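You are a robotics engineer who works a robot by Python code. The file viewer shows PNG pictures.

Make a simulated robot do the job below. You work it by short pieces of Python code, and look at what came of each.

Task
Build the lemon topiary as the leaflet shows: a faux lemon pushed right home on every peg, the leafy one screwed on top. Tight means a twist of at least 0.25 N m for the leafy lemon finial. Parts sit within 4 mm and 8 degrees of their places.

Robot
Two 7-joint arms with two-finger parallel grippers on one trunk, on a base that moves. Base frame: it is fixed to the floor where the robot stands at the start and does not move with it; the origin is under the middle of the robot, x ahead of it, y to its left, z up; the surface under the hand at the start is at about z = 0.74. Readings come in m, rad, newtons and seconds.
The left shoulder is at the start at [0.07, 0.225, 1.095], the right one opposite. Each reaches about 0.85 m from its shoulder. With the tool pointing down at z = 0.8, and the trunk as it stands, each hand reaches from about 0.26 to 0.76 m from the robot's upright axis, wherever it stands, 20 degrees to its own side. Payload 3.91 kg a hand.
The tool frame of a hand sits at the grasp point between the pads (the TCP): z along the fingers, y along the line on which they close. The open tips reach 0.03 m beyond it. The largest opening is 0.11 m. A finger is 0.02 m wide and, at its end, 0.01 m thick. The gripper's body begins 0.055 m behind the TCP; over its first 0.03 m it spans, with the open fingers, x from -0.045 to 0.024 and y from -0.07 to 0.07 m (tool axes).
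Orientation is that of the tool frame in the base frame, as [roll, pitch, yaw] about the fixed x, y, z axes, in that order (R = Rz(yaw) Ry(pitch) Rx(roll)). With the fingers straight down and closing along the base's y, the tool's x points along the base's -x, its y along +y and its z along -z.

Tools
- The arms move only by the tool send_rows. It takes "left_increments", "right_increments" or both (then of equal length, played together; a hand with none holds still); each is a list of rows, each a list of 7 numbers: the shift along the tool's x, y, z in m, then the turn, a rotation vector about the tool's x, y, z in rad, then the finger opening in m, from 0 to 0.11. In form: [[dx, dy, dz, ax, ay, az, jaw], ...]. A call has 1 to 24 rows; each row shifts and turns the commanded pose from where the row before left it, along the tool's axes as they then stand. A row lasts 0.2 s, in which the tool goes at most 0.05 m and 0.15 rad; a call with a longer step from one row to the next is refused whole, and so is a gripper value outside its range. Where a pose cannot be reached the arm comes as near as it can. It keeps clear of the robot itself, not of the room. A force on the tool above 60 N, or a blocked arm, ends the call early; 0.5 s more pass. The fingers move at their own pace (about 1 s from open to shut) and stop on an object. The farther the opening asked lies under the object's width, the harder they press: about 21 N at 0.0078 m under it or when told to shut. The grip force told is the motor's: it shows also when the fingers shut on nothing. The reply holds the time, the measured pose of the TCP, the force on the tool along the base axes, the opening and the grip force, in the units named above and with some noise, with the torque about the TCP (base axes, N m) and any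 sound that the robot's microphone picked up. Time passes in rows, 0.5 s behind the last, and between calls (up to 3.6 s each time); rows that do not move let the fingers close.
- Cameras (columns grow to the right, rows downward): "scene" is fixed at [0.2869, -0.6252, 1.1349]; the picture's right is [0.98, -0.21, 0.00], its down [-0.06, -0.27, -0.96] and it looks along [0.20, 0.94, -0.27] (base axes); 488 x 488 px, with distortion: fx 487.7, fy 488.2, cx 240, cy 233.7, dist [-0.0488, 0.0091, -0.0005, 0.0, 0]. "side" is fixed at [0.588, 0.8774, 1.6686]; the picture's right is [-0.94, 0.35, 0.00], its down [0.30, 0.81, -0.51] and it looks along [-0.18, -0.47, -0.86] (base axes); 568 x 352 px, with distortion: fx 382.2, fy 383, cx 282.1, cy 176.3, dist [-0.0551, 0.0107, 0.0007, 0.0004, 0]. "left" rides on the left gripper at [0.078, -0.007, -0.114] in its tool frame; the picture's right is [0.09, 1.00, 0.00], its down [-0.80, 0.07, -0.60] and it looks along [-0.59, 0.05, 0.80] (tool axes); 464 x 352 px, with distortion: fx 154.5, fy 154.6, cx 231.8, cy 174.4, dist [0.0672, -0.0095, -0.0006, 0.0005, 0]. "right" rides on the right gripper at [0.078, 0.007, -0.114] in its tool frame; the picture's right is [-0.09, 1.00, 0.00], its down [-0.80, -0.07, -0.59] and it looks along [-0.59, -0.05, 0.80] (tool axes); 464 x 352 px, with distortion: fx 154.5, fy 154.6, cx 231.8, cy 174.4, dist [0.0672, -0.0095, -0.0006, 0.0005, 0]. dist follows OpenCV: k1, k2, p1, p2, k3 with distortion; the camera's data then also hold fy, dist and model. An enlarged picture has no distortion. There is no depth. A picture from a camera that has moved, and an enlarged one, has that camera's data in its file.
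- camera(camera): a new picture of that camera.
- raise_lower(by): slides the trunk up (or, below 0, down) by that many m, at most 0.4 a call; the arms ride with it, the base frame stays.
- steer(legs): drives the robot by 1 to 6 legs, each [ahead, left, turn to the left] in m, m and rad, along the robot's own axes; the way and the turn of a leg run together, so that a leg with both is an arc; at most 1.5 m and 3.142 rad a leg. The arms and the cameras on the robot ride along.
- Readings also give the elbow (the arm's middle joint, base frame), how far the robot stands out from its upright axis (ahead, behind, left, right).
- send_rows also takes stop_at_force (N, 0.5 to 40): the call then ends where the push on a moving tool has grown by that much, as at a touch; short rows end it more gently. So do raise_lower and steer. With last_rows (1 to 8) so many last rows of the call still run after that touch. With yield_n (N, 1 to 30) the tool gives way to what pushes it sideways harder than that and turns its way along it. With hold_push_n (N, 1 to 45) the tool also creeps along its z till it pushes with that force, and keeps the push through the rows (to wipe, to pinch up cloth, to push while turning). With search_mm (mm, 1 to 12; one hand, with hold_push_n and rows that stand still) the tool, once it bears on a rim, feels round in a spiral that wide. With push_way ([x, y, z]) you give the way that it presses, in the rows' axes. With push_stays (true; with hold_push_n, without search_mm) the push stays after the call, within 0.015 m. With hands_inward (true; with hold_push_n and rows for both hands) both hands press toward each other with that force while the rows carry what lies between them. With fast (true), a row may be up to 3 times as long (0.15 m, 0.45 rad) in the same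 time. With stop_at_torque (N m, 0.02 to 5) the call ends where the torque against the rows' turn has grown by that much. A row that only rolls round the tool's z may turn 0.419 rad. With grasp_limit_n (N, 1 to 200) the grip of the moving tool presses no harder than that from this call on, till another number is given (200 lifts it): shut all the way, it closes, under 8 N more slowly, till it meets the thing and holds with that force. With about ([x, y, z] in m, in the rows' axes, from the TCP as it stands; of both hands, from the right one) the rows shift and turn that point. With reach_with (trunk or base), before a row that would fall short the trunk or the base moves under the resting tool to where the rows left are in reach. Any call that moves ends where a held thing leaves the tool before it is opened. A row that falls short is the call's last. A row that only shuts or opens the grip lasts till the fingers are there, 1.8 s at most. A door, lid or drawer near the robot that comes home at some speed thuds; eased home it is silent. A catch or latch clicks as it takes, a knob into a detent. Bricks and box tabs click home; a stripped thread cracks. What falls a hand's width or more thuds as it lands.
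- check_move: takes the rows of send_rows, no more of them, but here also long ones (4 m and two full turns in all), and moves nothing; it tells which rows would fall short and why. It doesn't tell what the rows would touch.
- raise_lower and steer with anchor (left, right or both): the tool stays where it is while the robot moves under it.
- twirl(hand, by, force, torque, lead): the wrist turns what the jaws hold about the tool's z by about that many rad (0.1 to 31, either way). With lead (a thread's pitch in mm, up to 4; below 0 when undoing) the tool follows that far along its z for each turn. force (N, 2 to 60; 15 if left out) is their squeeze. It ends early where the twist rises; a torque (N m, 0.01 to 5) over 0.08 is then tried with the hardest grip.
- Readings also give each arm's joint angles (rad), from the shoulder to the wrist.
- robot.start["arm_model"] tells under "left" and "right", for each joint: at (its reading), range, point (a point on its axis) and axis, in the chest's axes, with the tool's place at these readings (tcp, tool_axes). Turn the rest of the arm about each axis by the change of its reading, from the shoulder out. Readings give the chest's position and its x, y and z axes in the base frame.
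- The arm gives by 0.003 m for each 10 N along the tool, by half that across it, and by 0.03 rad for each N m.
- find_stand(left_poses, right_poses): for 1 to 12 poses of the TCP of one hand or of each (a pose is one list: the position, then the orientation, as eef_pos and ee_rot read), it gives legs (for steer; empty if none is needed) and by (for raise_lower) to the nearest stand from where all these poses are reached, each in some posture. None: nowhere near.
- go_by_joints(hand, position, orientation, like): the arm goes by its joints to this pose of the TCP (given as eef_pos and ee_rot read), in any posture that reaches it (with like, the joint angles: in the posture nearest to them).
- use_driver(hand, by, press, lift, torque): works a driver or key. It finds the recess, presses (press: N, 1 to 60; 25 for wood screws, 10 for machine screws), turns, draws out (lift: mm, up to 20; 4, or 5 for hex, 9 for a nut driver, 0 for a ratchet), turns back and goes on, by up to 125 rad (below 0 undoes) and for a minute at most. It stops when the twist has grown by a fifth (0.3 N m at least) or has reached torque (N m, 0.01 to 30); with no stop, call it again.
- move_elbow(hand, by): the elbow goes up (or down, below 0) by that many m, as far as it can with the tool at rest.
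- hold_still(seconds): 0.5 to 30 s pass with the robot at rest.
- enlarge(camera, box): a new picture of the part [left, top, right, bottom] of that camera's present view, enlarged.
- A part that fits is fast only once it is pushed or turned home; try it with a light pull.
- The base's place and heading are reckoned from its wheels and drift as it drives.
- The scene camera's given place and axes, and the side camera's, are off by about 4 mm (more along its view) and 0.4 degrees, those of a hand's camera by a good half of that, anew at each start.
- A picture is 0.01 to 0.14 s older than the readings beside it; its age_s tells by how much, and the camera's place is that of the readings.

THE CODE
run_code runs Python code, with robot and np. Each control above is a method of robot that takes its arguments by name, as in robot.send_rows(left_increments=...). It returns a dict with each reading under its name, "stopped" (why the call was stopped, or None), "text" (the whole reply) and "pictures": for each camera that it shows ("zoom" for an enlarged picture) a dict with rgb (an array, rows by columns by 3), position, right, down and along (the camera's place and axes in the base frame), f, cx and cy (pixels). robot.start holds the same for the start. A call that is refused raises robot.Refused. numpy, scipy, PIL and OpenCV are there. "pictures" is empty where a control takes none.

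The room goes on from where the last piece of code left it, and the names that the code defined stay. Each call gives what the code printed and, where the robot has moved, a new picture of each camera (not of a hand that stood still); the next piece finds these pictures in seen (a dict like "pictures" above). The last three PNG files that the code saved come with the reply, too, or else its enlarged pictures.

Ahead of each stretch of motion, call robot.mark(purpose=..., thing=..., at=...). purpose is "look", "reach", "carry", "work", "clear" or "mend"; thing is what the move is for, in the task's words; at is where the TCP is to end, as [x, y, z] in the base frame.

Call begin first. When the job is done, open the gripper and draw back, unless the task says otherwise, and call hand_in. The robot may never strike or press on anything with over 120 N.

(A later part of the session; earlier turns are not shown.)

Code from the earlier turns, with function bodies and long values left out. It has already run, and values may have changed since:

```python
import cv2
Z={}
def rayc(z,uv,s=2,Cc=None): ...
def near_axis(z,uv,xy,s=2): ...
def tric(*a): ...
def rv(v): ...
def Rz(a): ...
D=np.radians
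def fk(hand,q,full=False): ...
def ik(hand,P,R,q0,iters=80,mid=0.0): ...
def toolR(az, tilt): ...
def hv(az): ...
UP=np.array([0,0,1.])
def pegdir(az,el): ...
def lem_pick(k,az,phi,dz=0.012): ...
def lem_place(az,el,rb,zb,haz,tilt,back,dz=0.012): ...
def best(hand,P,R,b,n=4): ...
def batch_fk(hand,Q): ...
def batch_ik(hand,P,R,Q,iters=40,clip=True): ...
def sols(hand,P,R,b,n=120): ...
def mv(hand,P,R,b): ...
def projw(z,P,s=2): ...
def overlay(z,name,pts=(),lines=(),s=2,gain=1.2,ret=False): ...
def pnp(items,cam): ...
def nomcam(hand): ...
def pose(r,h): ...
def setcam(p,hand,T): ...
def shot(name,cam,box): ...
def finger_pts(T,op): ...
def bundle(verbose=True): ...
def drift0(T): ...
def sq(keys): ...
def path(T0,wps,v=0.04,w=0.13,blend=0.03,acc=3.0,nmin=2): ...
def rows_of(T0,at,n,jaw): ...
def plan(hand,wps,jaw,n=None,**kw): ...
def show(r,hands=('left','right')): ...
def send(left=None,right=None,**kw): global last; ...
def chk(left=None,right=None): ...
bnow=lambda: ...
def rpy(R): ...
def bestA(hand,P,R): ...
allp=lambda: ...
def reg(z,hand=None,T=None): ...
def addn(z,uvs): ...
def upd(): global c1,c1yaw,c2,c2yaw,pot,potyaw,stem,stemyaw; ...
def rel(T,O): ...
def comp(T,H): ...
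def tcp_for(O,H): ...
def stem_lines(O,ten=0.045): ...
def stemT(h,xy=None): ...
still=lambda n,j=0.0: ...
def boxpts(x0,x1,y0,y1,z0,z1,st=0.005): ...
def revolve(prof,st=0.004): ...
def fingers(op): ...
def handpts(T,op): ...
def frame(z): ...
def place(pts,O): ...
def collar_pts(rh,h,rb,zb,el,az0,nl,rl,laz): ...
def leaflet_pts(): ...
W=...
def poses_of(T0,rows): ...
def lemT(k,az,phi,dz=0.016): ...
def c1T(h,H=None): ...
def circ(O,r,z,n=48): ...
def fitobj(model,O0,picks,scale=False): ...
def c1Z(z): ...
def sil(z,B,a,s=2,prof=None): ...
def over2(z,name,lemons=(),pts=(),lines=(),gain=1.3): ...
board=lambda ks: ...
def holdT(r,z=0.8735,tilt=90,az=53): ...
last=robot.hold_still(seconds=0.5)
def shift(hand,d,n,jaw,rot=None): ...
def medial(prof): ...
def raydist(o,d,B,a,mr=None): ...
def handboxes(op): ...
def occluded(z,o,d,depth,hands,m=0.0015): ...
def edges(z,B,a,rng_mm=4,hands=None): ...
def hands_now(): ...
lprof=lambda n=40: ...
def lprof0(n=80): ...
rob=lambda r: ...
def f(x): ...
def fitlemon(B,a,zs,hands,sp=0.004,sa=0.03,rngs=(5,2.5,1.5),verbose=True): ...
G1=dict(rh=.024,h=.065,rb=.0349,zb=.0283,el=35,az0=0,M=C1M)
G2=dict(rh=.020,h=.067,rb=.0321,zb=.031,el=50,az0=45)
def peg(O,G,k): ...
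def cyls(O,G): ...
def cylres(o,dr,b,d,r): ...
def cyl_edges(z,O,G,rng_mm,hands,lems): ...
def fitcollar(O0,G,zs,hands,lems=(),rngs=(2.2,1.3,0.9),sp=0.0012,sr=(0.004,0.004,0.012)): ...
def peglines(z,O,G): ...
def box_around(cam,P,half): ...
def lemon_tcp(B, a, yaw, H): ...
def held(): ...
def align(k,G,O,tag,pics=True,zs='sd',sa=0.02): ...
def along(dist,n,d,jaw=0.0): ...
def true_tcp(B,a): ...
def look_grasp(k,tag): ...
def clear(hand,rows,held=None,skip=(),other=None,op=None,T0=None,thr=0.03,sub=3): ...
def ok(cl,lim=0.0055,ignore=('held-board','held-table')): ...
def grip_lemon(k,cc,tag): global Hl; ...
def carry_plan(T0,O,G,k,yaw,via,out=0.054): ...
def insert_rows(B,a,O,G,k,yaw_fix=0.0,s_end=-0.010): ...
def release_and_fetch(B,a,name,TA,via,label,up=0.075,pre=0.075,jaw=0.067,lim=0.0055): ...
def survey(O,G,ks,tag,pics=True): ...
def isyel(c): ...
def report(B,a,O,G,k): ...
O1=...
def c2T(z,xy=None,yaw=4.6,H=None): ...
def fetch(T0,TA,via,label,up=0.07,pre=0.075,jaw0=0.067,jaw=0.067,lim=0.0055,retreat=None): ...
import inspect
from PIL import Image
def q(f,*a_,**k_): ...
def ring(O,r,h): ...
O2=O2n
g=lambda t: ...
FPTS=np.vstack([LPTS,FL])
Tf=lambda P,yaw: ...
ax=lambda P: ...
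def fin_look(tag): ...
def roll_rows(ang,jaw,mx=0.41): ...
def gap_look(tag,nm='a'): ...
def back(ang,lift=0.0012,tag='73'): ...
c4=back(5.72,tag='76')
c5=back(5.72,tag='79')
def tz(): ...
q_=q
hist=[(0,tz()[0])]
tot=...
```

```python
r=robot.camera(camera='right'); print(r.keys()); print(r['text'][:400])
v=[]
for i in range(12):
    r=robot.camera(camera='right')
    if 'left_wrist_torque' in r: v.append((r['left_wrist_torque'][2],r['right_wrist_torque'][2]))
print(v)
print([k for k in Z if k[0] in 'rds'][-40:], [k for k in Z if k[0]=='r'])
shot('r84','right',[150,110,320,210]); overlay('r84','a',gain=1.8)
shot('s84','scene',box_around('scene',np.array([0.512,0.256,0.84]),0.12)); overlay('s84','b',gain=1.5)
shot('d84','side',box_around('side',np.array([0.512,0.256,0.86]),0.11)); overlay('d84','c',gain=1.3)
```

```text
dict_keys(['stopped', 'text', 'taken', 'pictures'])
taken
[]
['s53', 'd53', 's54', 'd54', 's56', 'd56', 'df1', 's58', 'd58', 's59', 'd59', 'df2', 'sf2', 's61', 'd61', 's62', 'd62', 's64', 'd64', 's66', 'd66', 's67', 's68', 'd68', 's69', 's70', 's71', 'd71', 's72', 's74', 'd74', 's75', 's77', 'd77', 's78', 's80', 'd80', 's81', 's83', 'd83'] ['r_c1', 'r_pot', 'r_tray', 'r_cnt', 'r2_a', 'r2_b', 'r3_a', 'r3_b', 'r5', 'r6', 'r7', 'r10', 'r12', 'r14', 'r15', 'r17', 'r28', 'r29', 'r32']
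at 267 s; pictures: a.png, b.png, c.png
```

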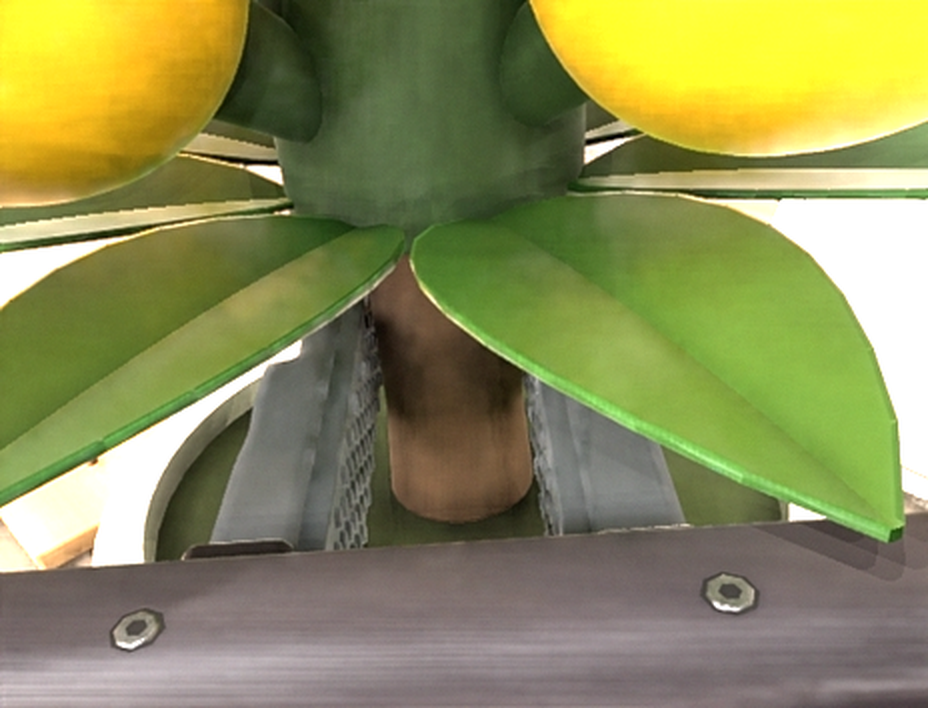

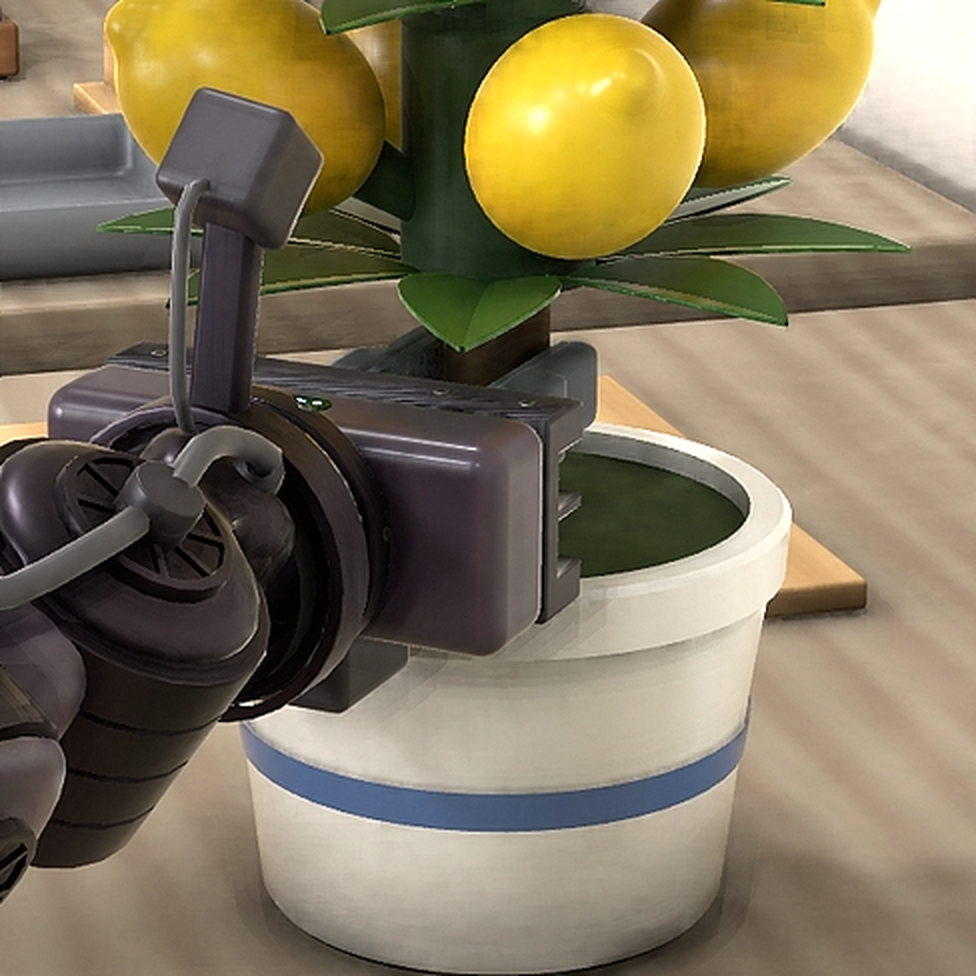

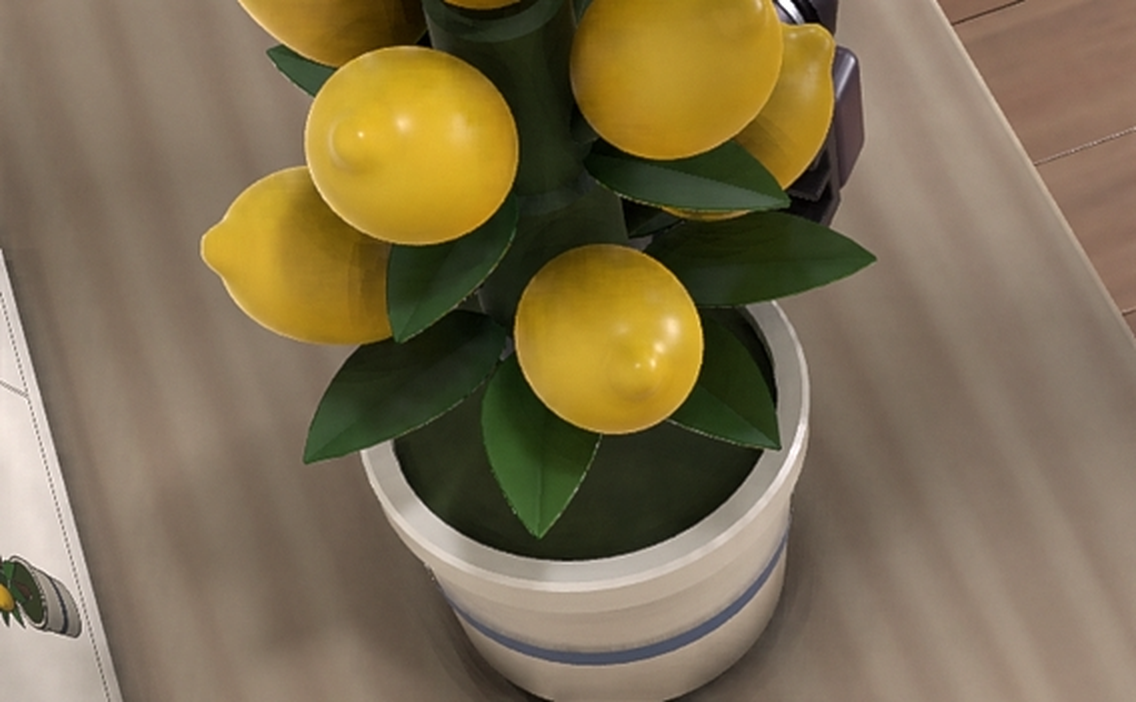

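```python
def yaw_of(O,G,zs,hands,ks=(0,1,2,3),d0=0.0):
    out=[]
    for k in ks:
        Oq=(O[0],Rz(D(d0))@O[1]); b,d=peg(Oq,G,k)
        Bq_,aq_=fitlemon(b-0.001*d,d,zs,hands,sa=0.04,sp=0.003,rngs=(5,3,2,1.5),verbose=False); c=Bq_+0.033*aq_; out.append(c)
    return np.array(out)
shot('s85','scene',box_around('scene',O2[0]+UP*0.03,0.125)); shot('d85','side',box_around('side',O2[0]+UP*0.03,0.11))
H=hands_now(); Hr={'right':H['right']}
def ang(C,C0):
    a_=C[:,:2]-C[:,:2].mean(0); b_=C0[:,:2]-C0[:,:2].mean(0)
    return np.round(np.degrees(np.arctan2(b_[:,0]*a_[:,1]-b_[:,1]*a_[:,0],(a_*b_).sum(1))),1), np.round((C.mean(0)-C0.mean(0))*1000,1)
Cu0=yaw_of(O2,G2,['s61','d61'],Hr); Cu=yaw_of(O2,G2,['s85','d85'],H,d0=-2.5); print('upper',ang(Cu,Cu0))
Cl0=yaw_of(O1,G1,['s61','d61'],Hr); Cl=yaw_of(O1,G1,['s85','d85'],H,d0=-2.5); print('lower',ang(Cl,Cl0))
# warp the earlier side picture onto the present one for a direct comparison
def warp(z0,z1):
    h,w=Z[z1]['rgb'].shape[:2]; uv=np.stack(np.meshgrid(np.arange(w*2),np.arange(h*2)),-1).reshape(-1,2).astype(float)
    o,d=rayc(z1,uv,2); u=projw(z0,o+d,1).reshape(h*2,w*2,2).astype(np.float32)
    return cv2.remap(Z[z0]['rgb'],u[...,0],u[...,1],cv2.INTER_CUBIC)
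for z0,z1,nm in (('d61','d85','a'),('s61','s85','b')):
    A=warp(z0,z1); Bm=warp(z1,z1); g=lambda x:np.clip(x.astype(float).mean(-1)*1.7,0,255).astype(np.uint8)
    Image.fromarray(np.stack([g(A),g(Bm),g(Bm)],-1)).save(nm+'.png')
```

```text
upper (array([-2.3, -1.9, -2. , -1.9]), array([ 0.2, -0.7, -0.2]))
lower (array([-2.6, -1.6, -1.4, -1.2]), array([ 0.4,  0.1, -0.2]))
at 267 s; pictures: a.png, b.png
```

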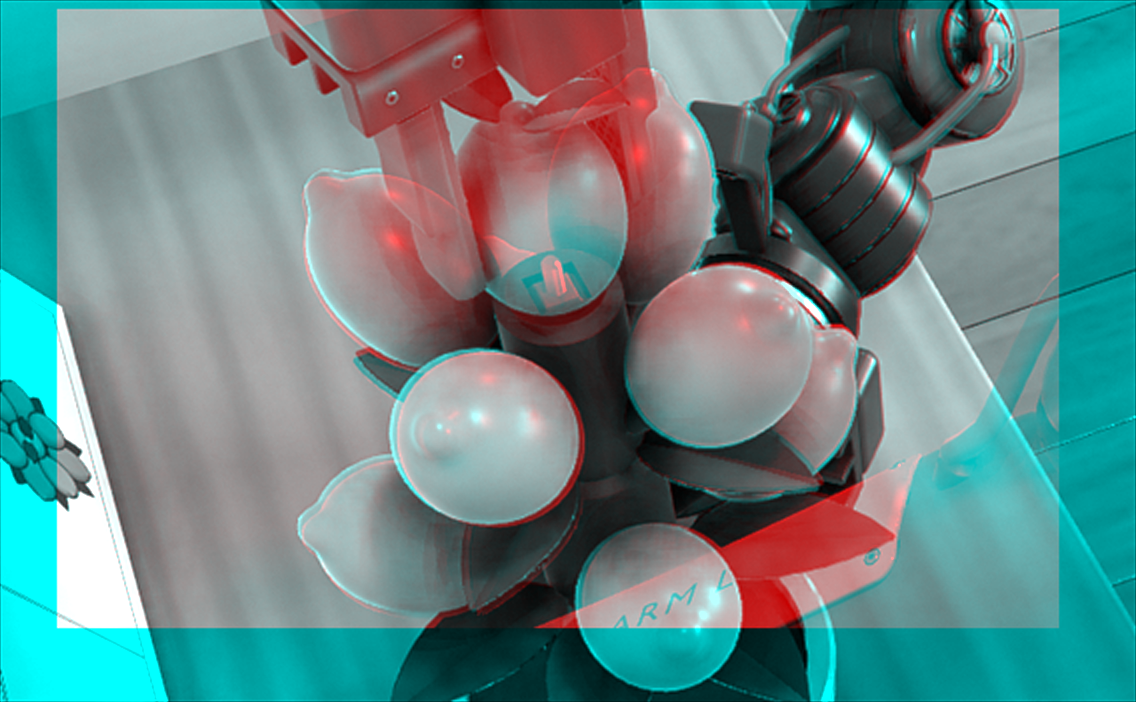

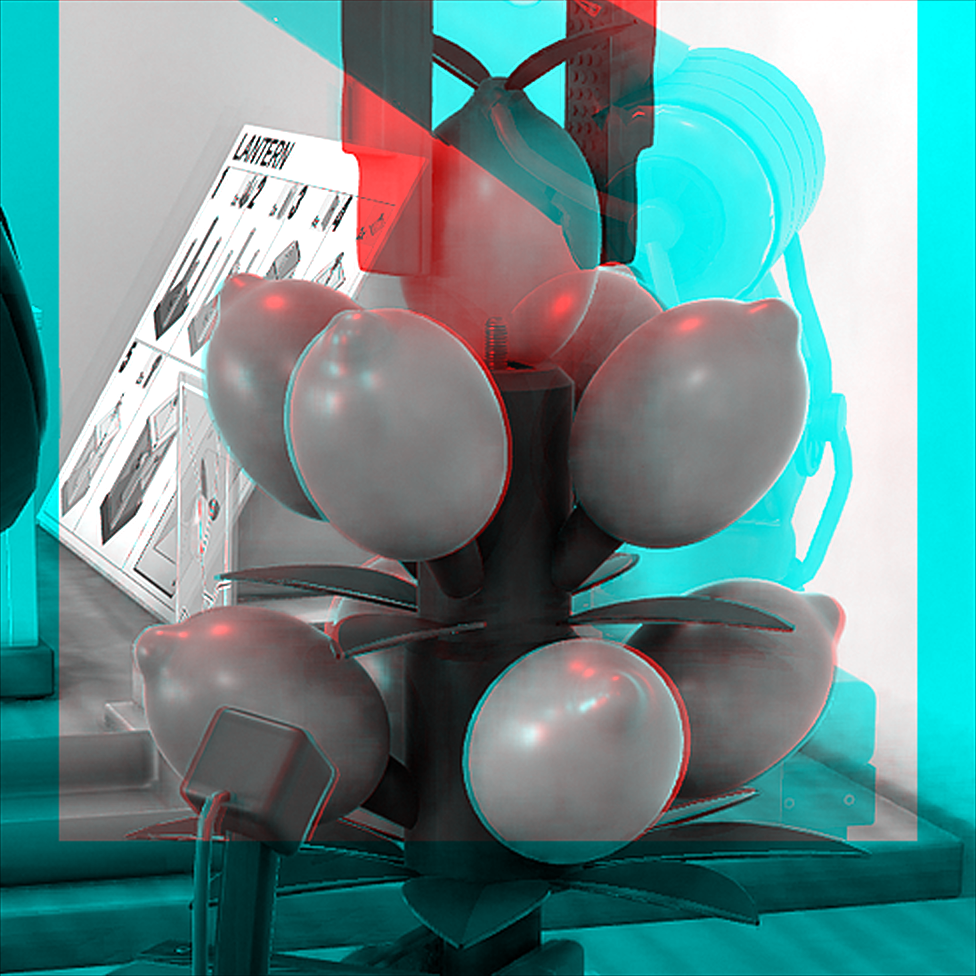

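```python
send([[0,0,0,0,0,0.017,0.0]]*3); print(tz(),[k_ for k_ in last if k_ not in ('text','pictures')][-4:])
r=robot.hold_still(seconds=0.5); last=r; print(tz())
print(last['text'])
shot('l86','left',[150,70,320,200]); overlay('l86','c',gain=1.2)
shot('s86','scene',box_around('scene',O2[0]+UP*0.03,0.125)); shot('d86','side',box_around('side',O2[0]+UP*0.03,0.11))
H=hands_now(); Cu2=yaw_of(O2,G2,['s86','d86'],H,d0=-2.5); print('upper',ang(Cu2,Cu0))
```

```text
left P [0.5126 0.2556 1.0908] z [-0.0003 -0.0011 -1.    ] xaz -73.3 F [-0.2, 1.1, 1.2] T [0.01, 0.15, 0.36] op 0.0513 grip 20.4 q [ 2.27  0.21 -2.24  1.8  -0.93  0.55 -1.31]
right P [0.4984 0.2403 0.8751] z [0.6172 0.7868 0.0026] xaz -151.3 F [-0.6, 0.3, 0.0] T [0.02, -0.05, -0.26] op 0.0258 grip 20.9 q [ 0.7   0.54 -1.95  1.43  0.89  0.15 -2.18]
  > left joints allow a turn about the tool's z of: [1.92, -4.538]
  t 267.7 chest z 1.3
(0.36, -0.26) ['robot x, y, heading', 'stands out', 'chest position', 'chest axes']
(0.31, -0.32)
clock: 268.2
left_eef_pos: [0.5125, 0.2555, 1.0908]
left_ee_rot: [3.139, 0.001, -1.281]
left_wrist_force: [-0.1, 0.2, 0.2]
left_mean force: [0.28, 0.12, -0.05]
left_wrist_torque: [-0.02, 0.14, 0.31]
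left_opening: 0.0513
left_finger_force: 20.8
left_joint angles: [2.269, 0.206, -2.244, 1.803, -0.927, 0.552, -1.312]
left_elbow: [0.3533, 0.4796, 1.4804]
right_eef_pos: [0.4983, 0.2403, 0.8751]
right_ee_rot: [0.265, -1.568, -2.502]
right_wrist_force: [-1.2, 0.4, 0.6]
right_mean force: [-0.95, 1.25, -0.38]
right_wrist_torque: [-0.06, -0.05, -0.32]
right_opening: 0.0258
right_finger_force: 21.1
right_joint angles: [0.696, 0.539, -1.95, 1.428, 0.892, 0.155, -2.183]
right_elbow: [0.2854, -0.1537, 1.0905]
trunk travel left (down, up): [-0.795, 0.145]
robot x, y, heading: [0.0508, 0.2068, -0.001]
stands out: [0.523, 0.265, 0.339, 0.442]
chest position: [0.0544, 0.2055, 1.2999]
chest axes: [[1.0, 0.004, -0.0039], [-0.004, 1.0, 0.0003], [0.0039, -0.0003, 1.0]]
upper (array([-3.7, -3.4, -3.4, -3.3]), array([-0.3, -0.5, -0.2]))
at 268 s; pictures: scene, right, left, side, c.png
```

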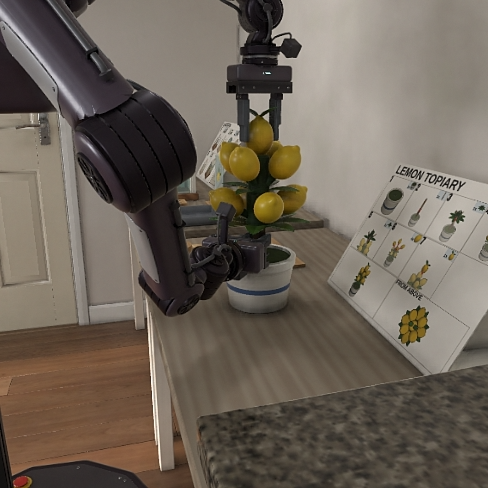

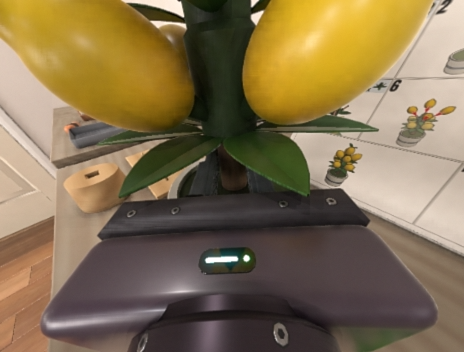

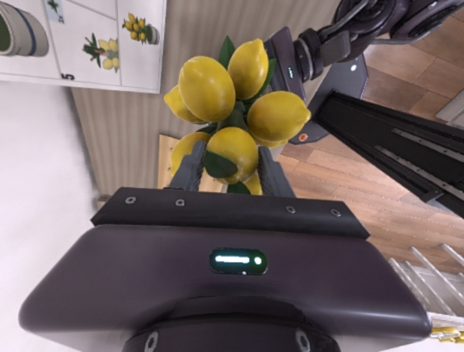

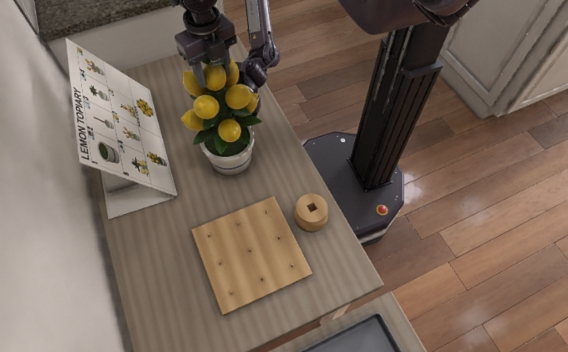

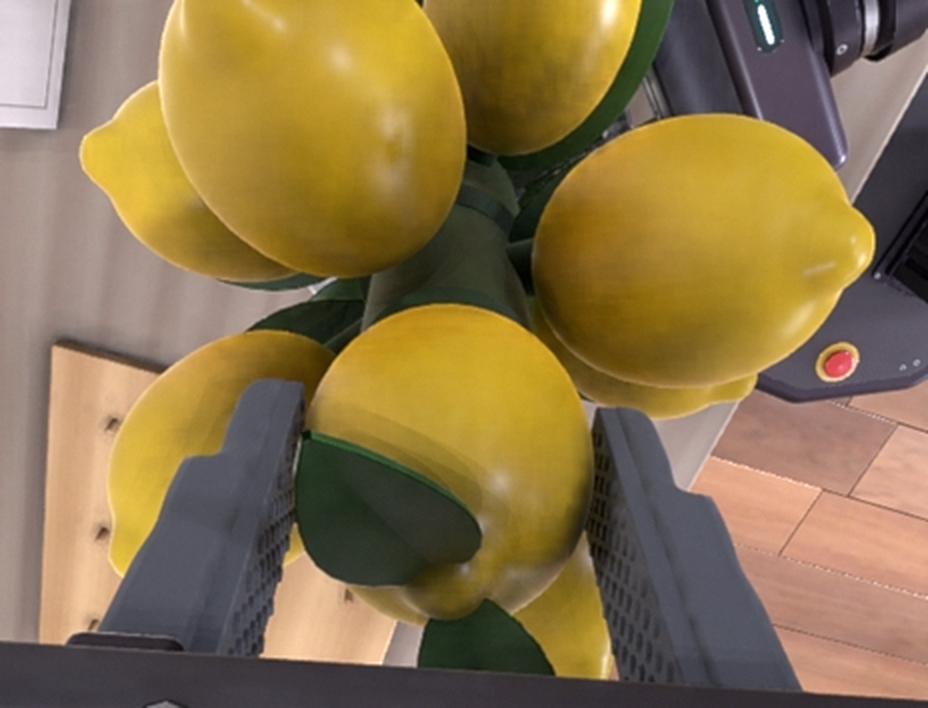

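```python
names=[k for k,v in list(globals().items()) if not k.startswith('_') and (isinstance(v,(float,np.floating)) or (isinstance(v,np.ndarray) and v.size<=3)) and any(s in k.lower() for s in ('pot','yaw','sock','hole','stem','psi','sq'))]
print({k:globals()[k] for k in names}); print(O1, G1)
print([k for k in Z if 'pot' in k or k in ('r5','r6','r7','r10','r12')])
print(W['pot'].min(0),W['pot'].max(0)); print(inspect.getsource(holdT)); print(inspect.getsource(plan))
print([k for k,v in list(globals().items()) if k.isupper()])
```

```text
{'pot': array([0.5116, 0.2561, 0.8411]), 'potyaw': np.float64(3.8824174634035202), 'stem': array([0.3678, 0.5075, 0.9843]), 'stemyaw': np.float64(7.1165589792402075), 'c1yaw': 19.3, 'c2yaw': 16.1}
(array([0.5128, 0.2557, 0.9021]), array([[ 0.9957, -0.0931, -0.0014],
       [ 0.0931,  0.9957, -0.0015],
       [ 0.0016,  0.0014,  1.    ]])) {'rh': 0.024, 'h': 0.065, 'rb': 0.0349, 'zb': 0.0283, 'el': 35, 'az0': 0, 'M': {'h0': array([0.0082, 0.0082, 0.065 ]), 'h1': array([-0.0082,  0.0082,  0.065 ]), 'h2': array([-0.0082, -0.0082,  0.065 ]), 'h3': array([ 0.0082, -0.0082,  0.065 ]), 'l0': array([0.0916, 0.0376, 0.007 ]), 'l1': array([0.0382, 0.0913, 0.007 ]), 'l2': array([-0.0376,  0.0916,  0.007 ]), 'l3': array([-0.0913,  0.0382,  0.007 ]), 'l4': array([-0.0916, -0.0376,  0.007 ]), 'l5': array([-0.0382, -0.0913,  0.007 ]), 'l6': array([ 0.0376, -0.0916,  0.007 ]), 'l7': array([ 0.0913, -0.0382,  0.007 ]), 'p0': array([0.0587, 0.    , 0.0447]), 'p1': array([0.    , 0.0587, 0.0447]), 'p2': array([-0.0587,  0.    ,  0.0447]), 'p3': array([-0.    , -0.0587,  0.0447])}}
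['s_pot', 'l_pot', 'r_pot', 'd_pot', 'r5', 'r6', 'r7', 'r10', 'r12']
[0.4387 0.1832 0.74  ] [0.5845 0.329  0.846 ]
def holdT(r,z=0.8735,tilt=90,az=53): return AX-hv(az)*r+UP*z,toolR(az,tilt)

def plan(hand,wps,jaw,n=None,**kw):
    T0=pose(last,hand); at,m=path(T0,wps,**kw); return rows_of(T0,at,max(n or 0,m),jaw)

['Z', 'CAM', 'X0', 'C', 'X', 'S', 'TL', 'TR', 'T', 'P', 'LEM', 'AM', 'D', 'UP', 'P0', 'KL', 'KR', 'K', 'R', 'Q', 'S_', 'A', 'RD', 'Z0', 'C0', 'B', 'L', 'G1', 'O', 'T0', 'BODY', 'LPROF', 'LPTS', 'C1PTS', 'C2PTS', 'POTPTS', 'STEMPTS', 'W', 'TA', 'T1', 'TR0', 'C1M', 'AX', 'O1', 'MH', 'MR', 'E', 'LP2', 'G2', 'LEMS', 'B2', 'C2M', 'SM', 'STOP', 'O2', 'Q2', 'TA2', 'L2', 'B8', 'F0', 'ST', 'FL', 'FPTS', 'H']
at 268 s; pictures: none, as the robot has not moved
```

```python
TLn=pose(last,'left'); TRn=pose(last,'right')
Ff=(np.array([0.5123,0.2562,1.0335]),Rz(D(-73.3+29-94)))
W['fin']=place(FPTS,Ff)
at,m=path(TLn,[(TLn[0]+UP*0.095,TLn[1]),(np.array([0.41,0.36,1.20]),toolR(-55,8))],v=[0.025,0.04],blend=0.025)
zr=TRn[1][:,2].copy(); zr[2]=0; zr/=np.linalg.norm(zr)
at2,m2=path(TRn,[(TRn[0]-0.135*zr,TRn[1]),(TRn[0]-0.21*zr+UP*0.025,TRn[1])],v=[0.022,0.035],blend=0.025)
n=max(m,m2); Lr=rows_of(TLn,at,n,0.072); Rr=rows_of(TRn,at2,n,0.046)
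cl=clear('left',Lr); cr=clear('right',Rr); c=chk(Lr,Rr)
if ok(cl) and ok(cr,0.004) and 'every row' in c['text']:
    robot.mark(purpose='clear',thing='leafy lemon finial and stem',at=[0.41,0.36,1.20])
    send(still(1,0.072))
    send(right=still(1,0.046))
    if last['left_opening']>0.068 and last['right_opening']>0.043: send(Lr,Rr)
```

```text
left clearance {'fin': (0.0099, 1.3), 'U2': (0.0153, 0.3), 'U0': (0.0165, 0.3), 'U3': (0.0237, 0.3), 'U1': (0.0258, 0.3)}
right clearance {'pot': (0.007, 0.3), 'c1': (0.008, 2.0), 'stem': (0.0092, 0.3)}
check: 12 every row is in reach
left P [0.5129 0.2551 1.0912] z [-0.0018  0.0005 -1.    ] xaz -74.0 F [-0.9, -0.4, 0.0] T [-0.01, -0.04, 0.0] op 0.0724 grip 0.1 q [ 2.27  0.2  -2.25  1.8  -0.92  0.55 -1.32]
right P [0.4985 0.2402 0.8751] z [0.6101 0.7923 0.0028] xaz -117.3 F [0.3, 0.1, 0.7] T [-0.03, 0.07, -0.01] op 0.0258 grip 21.1 q [ 0.7   0.54 -1.95  1.43  0.88  0.16 -2.18]
  > left joints allow a turn about the tool's z of: [1.92, -4.538]
  t 268.9 chest z 1.3
left P [0.5128 0.2552 1.0911] z [-0.0018  0.0005 -1.    ] xaz -74.0 F [0.5, -0.8, -0.2] T [0.02, -0.03, 0.0] op 0.0724 grip 0.1 q [ 2.27  0.2  -2.25  1.8  -0.92  0.55 -1.32]
right P [0.5004 0.2402 0.8738] z [0.6117 0.7911 0.0011] xaz -75.9 F [0.7, 0.3, 0.1] T [0.0, -0.02, -0.01] op 0.0461 grip 0.1 q [ 0.7   0.54 -1.95  1.42  0.88  0.16 -2.18]
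  > right joints allow a turn about the tool's z of: [6.283, -1.047]
  t 270.4 chest z 1.2999
left P [0.4112 0.3616 1.1977] z [ 0.0818 -0.1143 -0.9901] xaz -55.5 F [0.1, 0.2, 0.9] T [0.02, 0.02, -0.04] op 0.0724 grip 0.1 q [ 2.63  0.84 -2.11  2.32 -1.19  0.62 -1.08]
right P [0.3705 0.0756 0.9   ] z [0.6101 0.7923 0.001 ] xaz -70.8 F [-0.2, 0.2, -1.0] T [0.02, 0.0, 0.01] op 0.0461 grip 0.0 q [ 0.63  1.04 -2.15  1.78  1.09  0.44 -2.28]
  > left joints allow a turn about the tool's z of: [1.92, -4.014]
  > right joints allow a turn about the tool's z of: [5.411, -0.698]
  t 273.4 chest z 1.3001
at 273 s; pictures: scene, right, left, side
```

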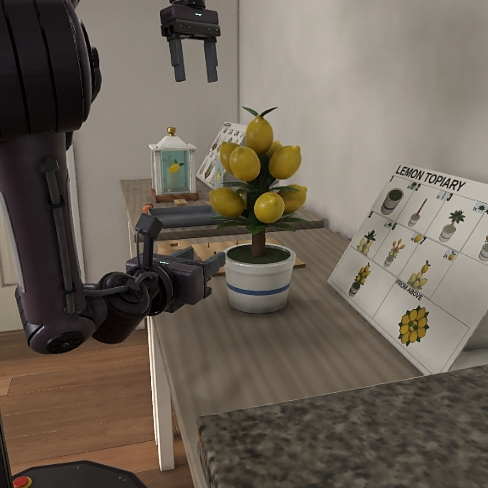

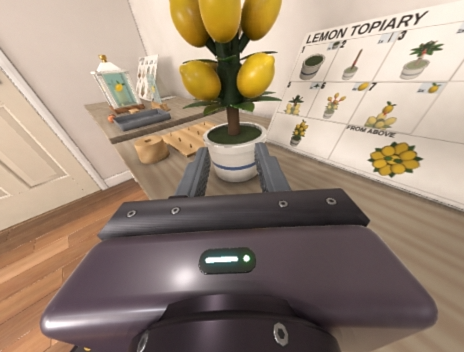

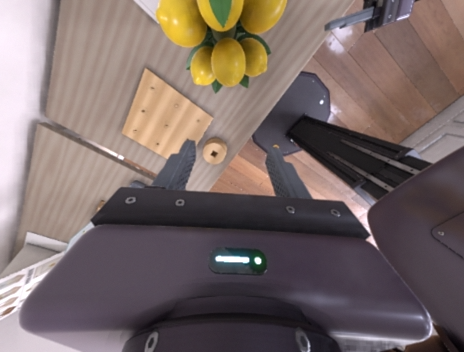

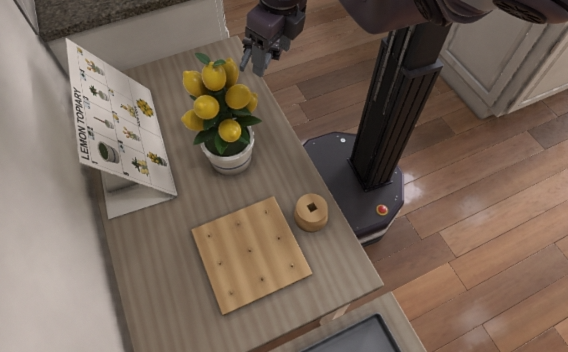

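```python
C_=np.array([0.512,0.256,0.995])
shot('s87','scene',box_around('scene',C_,0.14)); shot('d87','side',box_around('side',C_,0.125)); shot('r87','right',[150,0,310,125]); shot('l87','left',[150,0,300,110])
H=hands_now(); res={}
for nm,O,G,dy in (('lower',O1,G1,-2.8),('upper',O2,G2,-3.0)):
    Oq=(O[0].copy(),Rz(D(dy))@O[1]); zs=['s87','d87']
    fits=[]
    for k in range(4):
        b,d=peg(Oq,G,k); fits.append(fitlemon(b-0.001*d,d,zs+(['r87'] if (nm=='lower' and k in(2,3)) else []),H,sa=0.04,sp=0.0025,rngs=(4,2.5,1.5),verbose=False))
    Cn=np.array([B_+0.033*a_ for B_,a_ in fits]); Cm=np.array([peg(Oq,G,k)[0]+0.032*peg(Oq,G,k)[1] for k in range(4)])
    da,dc=ang(Cn,Cm); Oq=(Oq[0]+np.r_[dc[:2]/1000,0],Rz(D(da.mean()))@Oq[1]); print(nm,'axis',Oq[0],'yaw',round(np.degrees(np.arctan2(Oq[1][1,0],Oq[1][0,0])),1))
    for k,(B_,a_) in enumerate(fits):
        b,d=peg(Oq,G,k); print('  peg',k,'along mm',round((B_-b)@d*1000,1),'off',round(np.linalg.norm(np.cross(B_-b,d))*1000,1),'angle',round(np.degrees(np.arccos(a_@d)),1))
    res[nm]=fits
Bf,af=fitlemon(np.array([0.5123,0.2562,1.0335]),UP,['s87','d87'],H,sa=0.03,sp=0.003); print('finial',Bf,af)
al=res['lower']+res['upper']+[(Bf,af)]
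over2('s87','a',al,gain=1.4); over2('d87','b',al,gain=1.3)
shot('s88','scene',[170,90,480,400]); overlay('s88','c',gain=1.3)
```

```text
lower axis [0.5125 0.2562 0.9021] yaw 3.1
  peg 0 along mm -1.3 off 0.7 angle 3.8
  peg 1 along mm -1.8 off 0.8 angle 2.9
  peg 2 along mm -0.8 off 1.1 angle 1.3
  peg 3 along mm -2.4 off 1.8 angle 2.6
upper axis [0.5119 0.2559 0.9681] yaw 3.1
  peg 0 along mm -1.6 off 1.9 angle 2.5
  peg 1 along mm -1.3 off 1.8 angle 2.4
  peg 2 along mm -1.3 off 1.3 angle 1.3
  peg 3 along mm -1.4 off 0.1 angle 0.9
lemon fit {'s87': (100, 0.22), 'd87': (78, 0.21)} centre shift mm [-0.   0.3 -0. ] axis change deg [-0.2 -1.3 -0. ] sd [0.1  0.21 0.14 0.46 0.52]
finial [0.5123 0.2572 1.0335] [-0.0026 -0.0219  0.9998]
at 273 s; pictures: a.png, b.png, c.png
```

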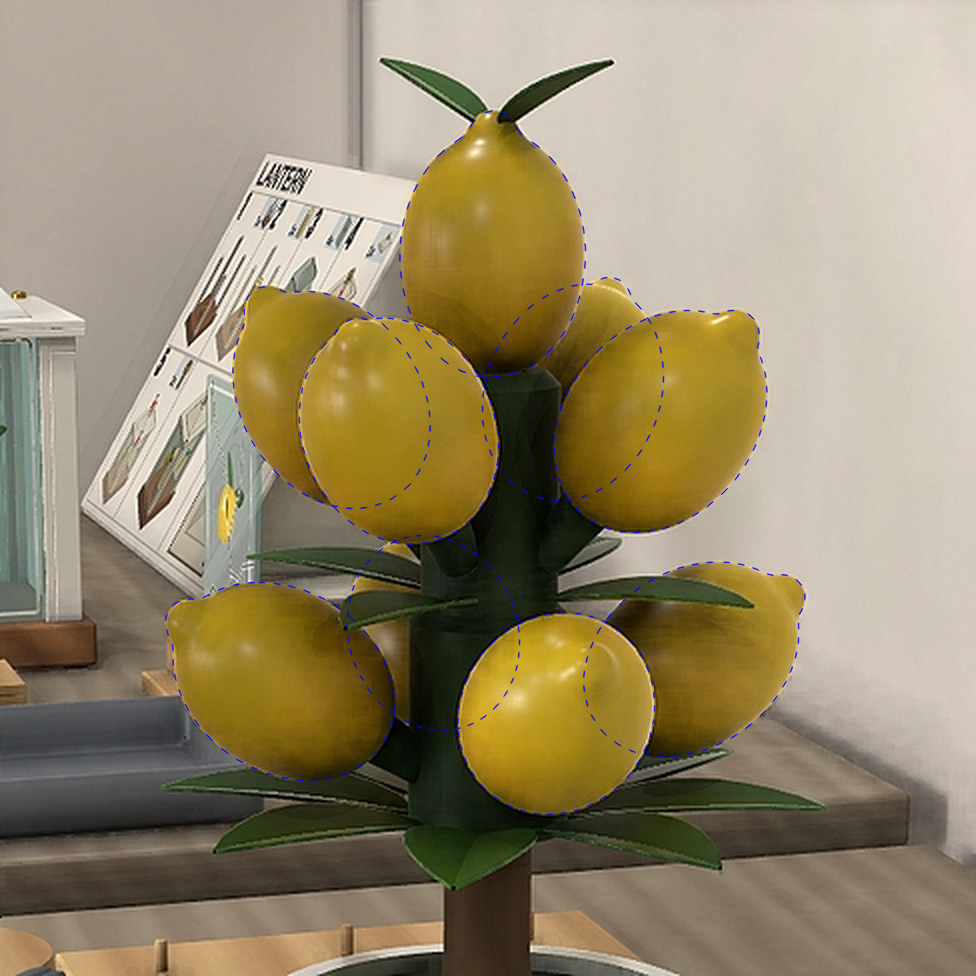

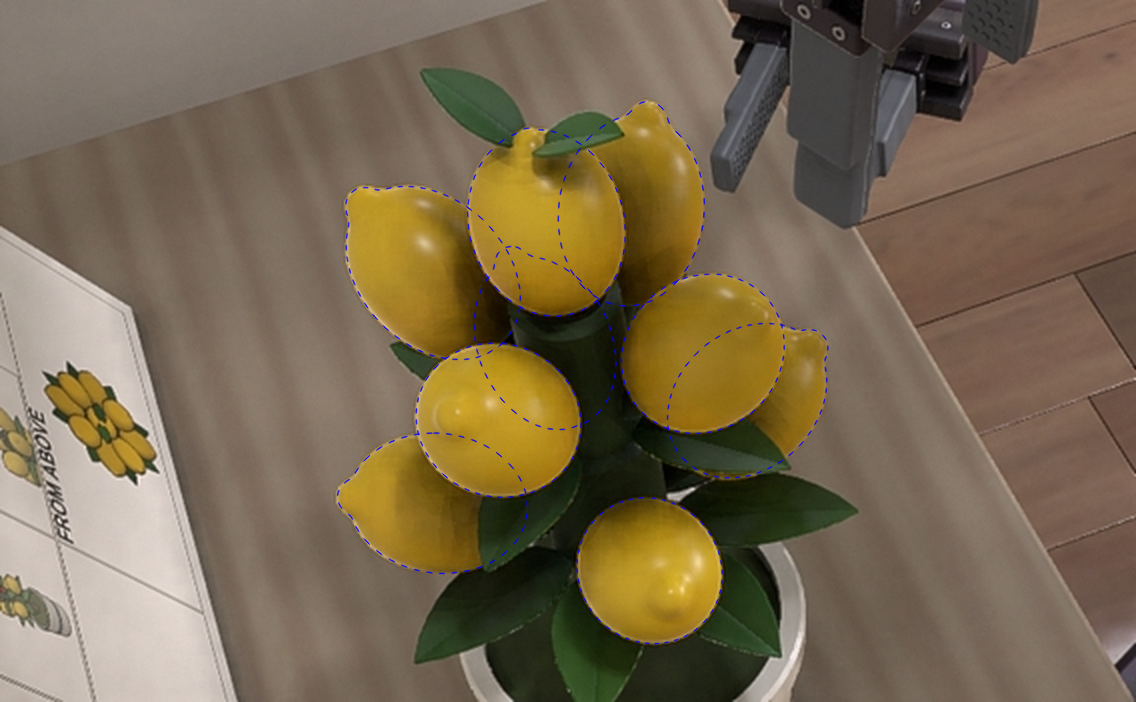

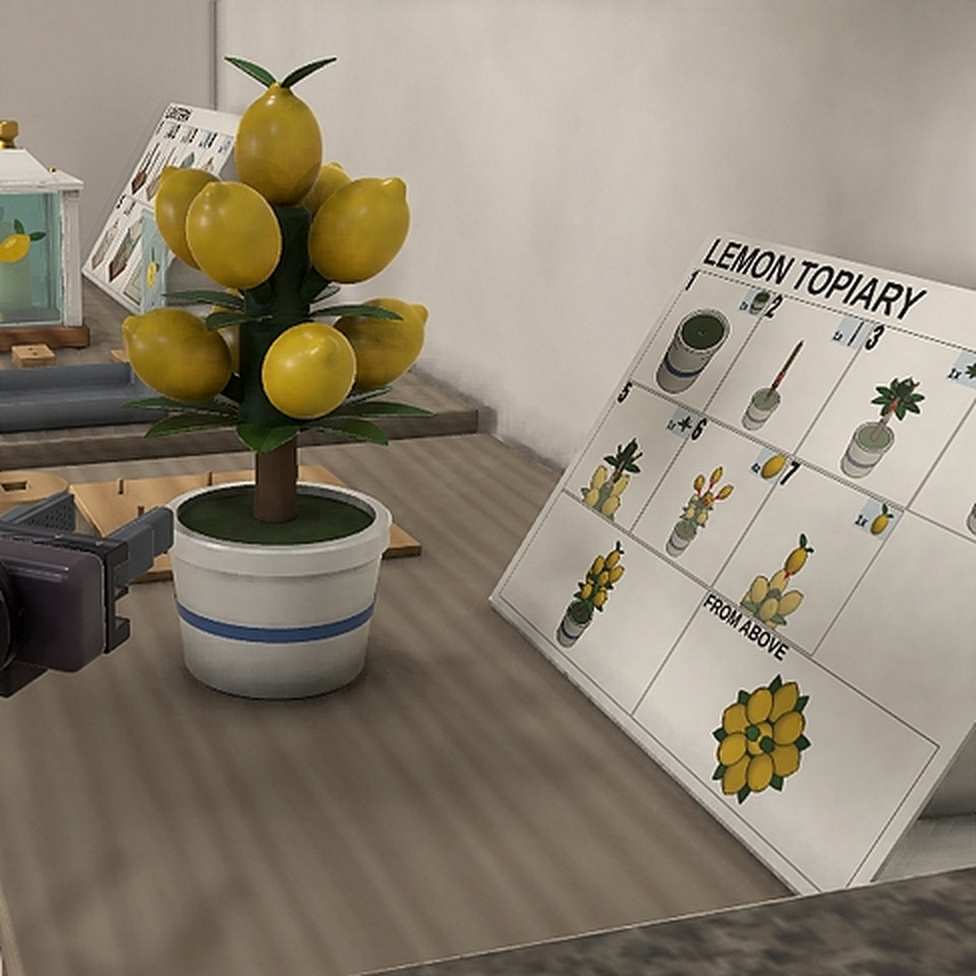

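Request:
hand_in()

```text
Handed in.
```

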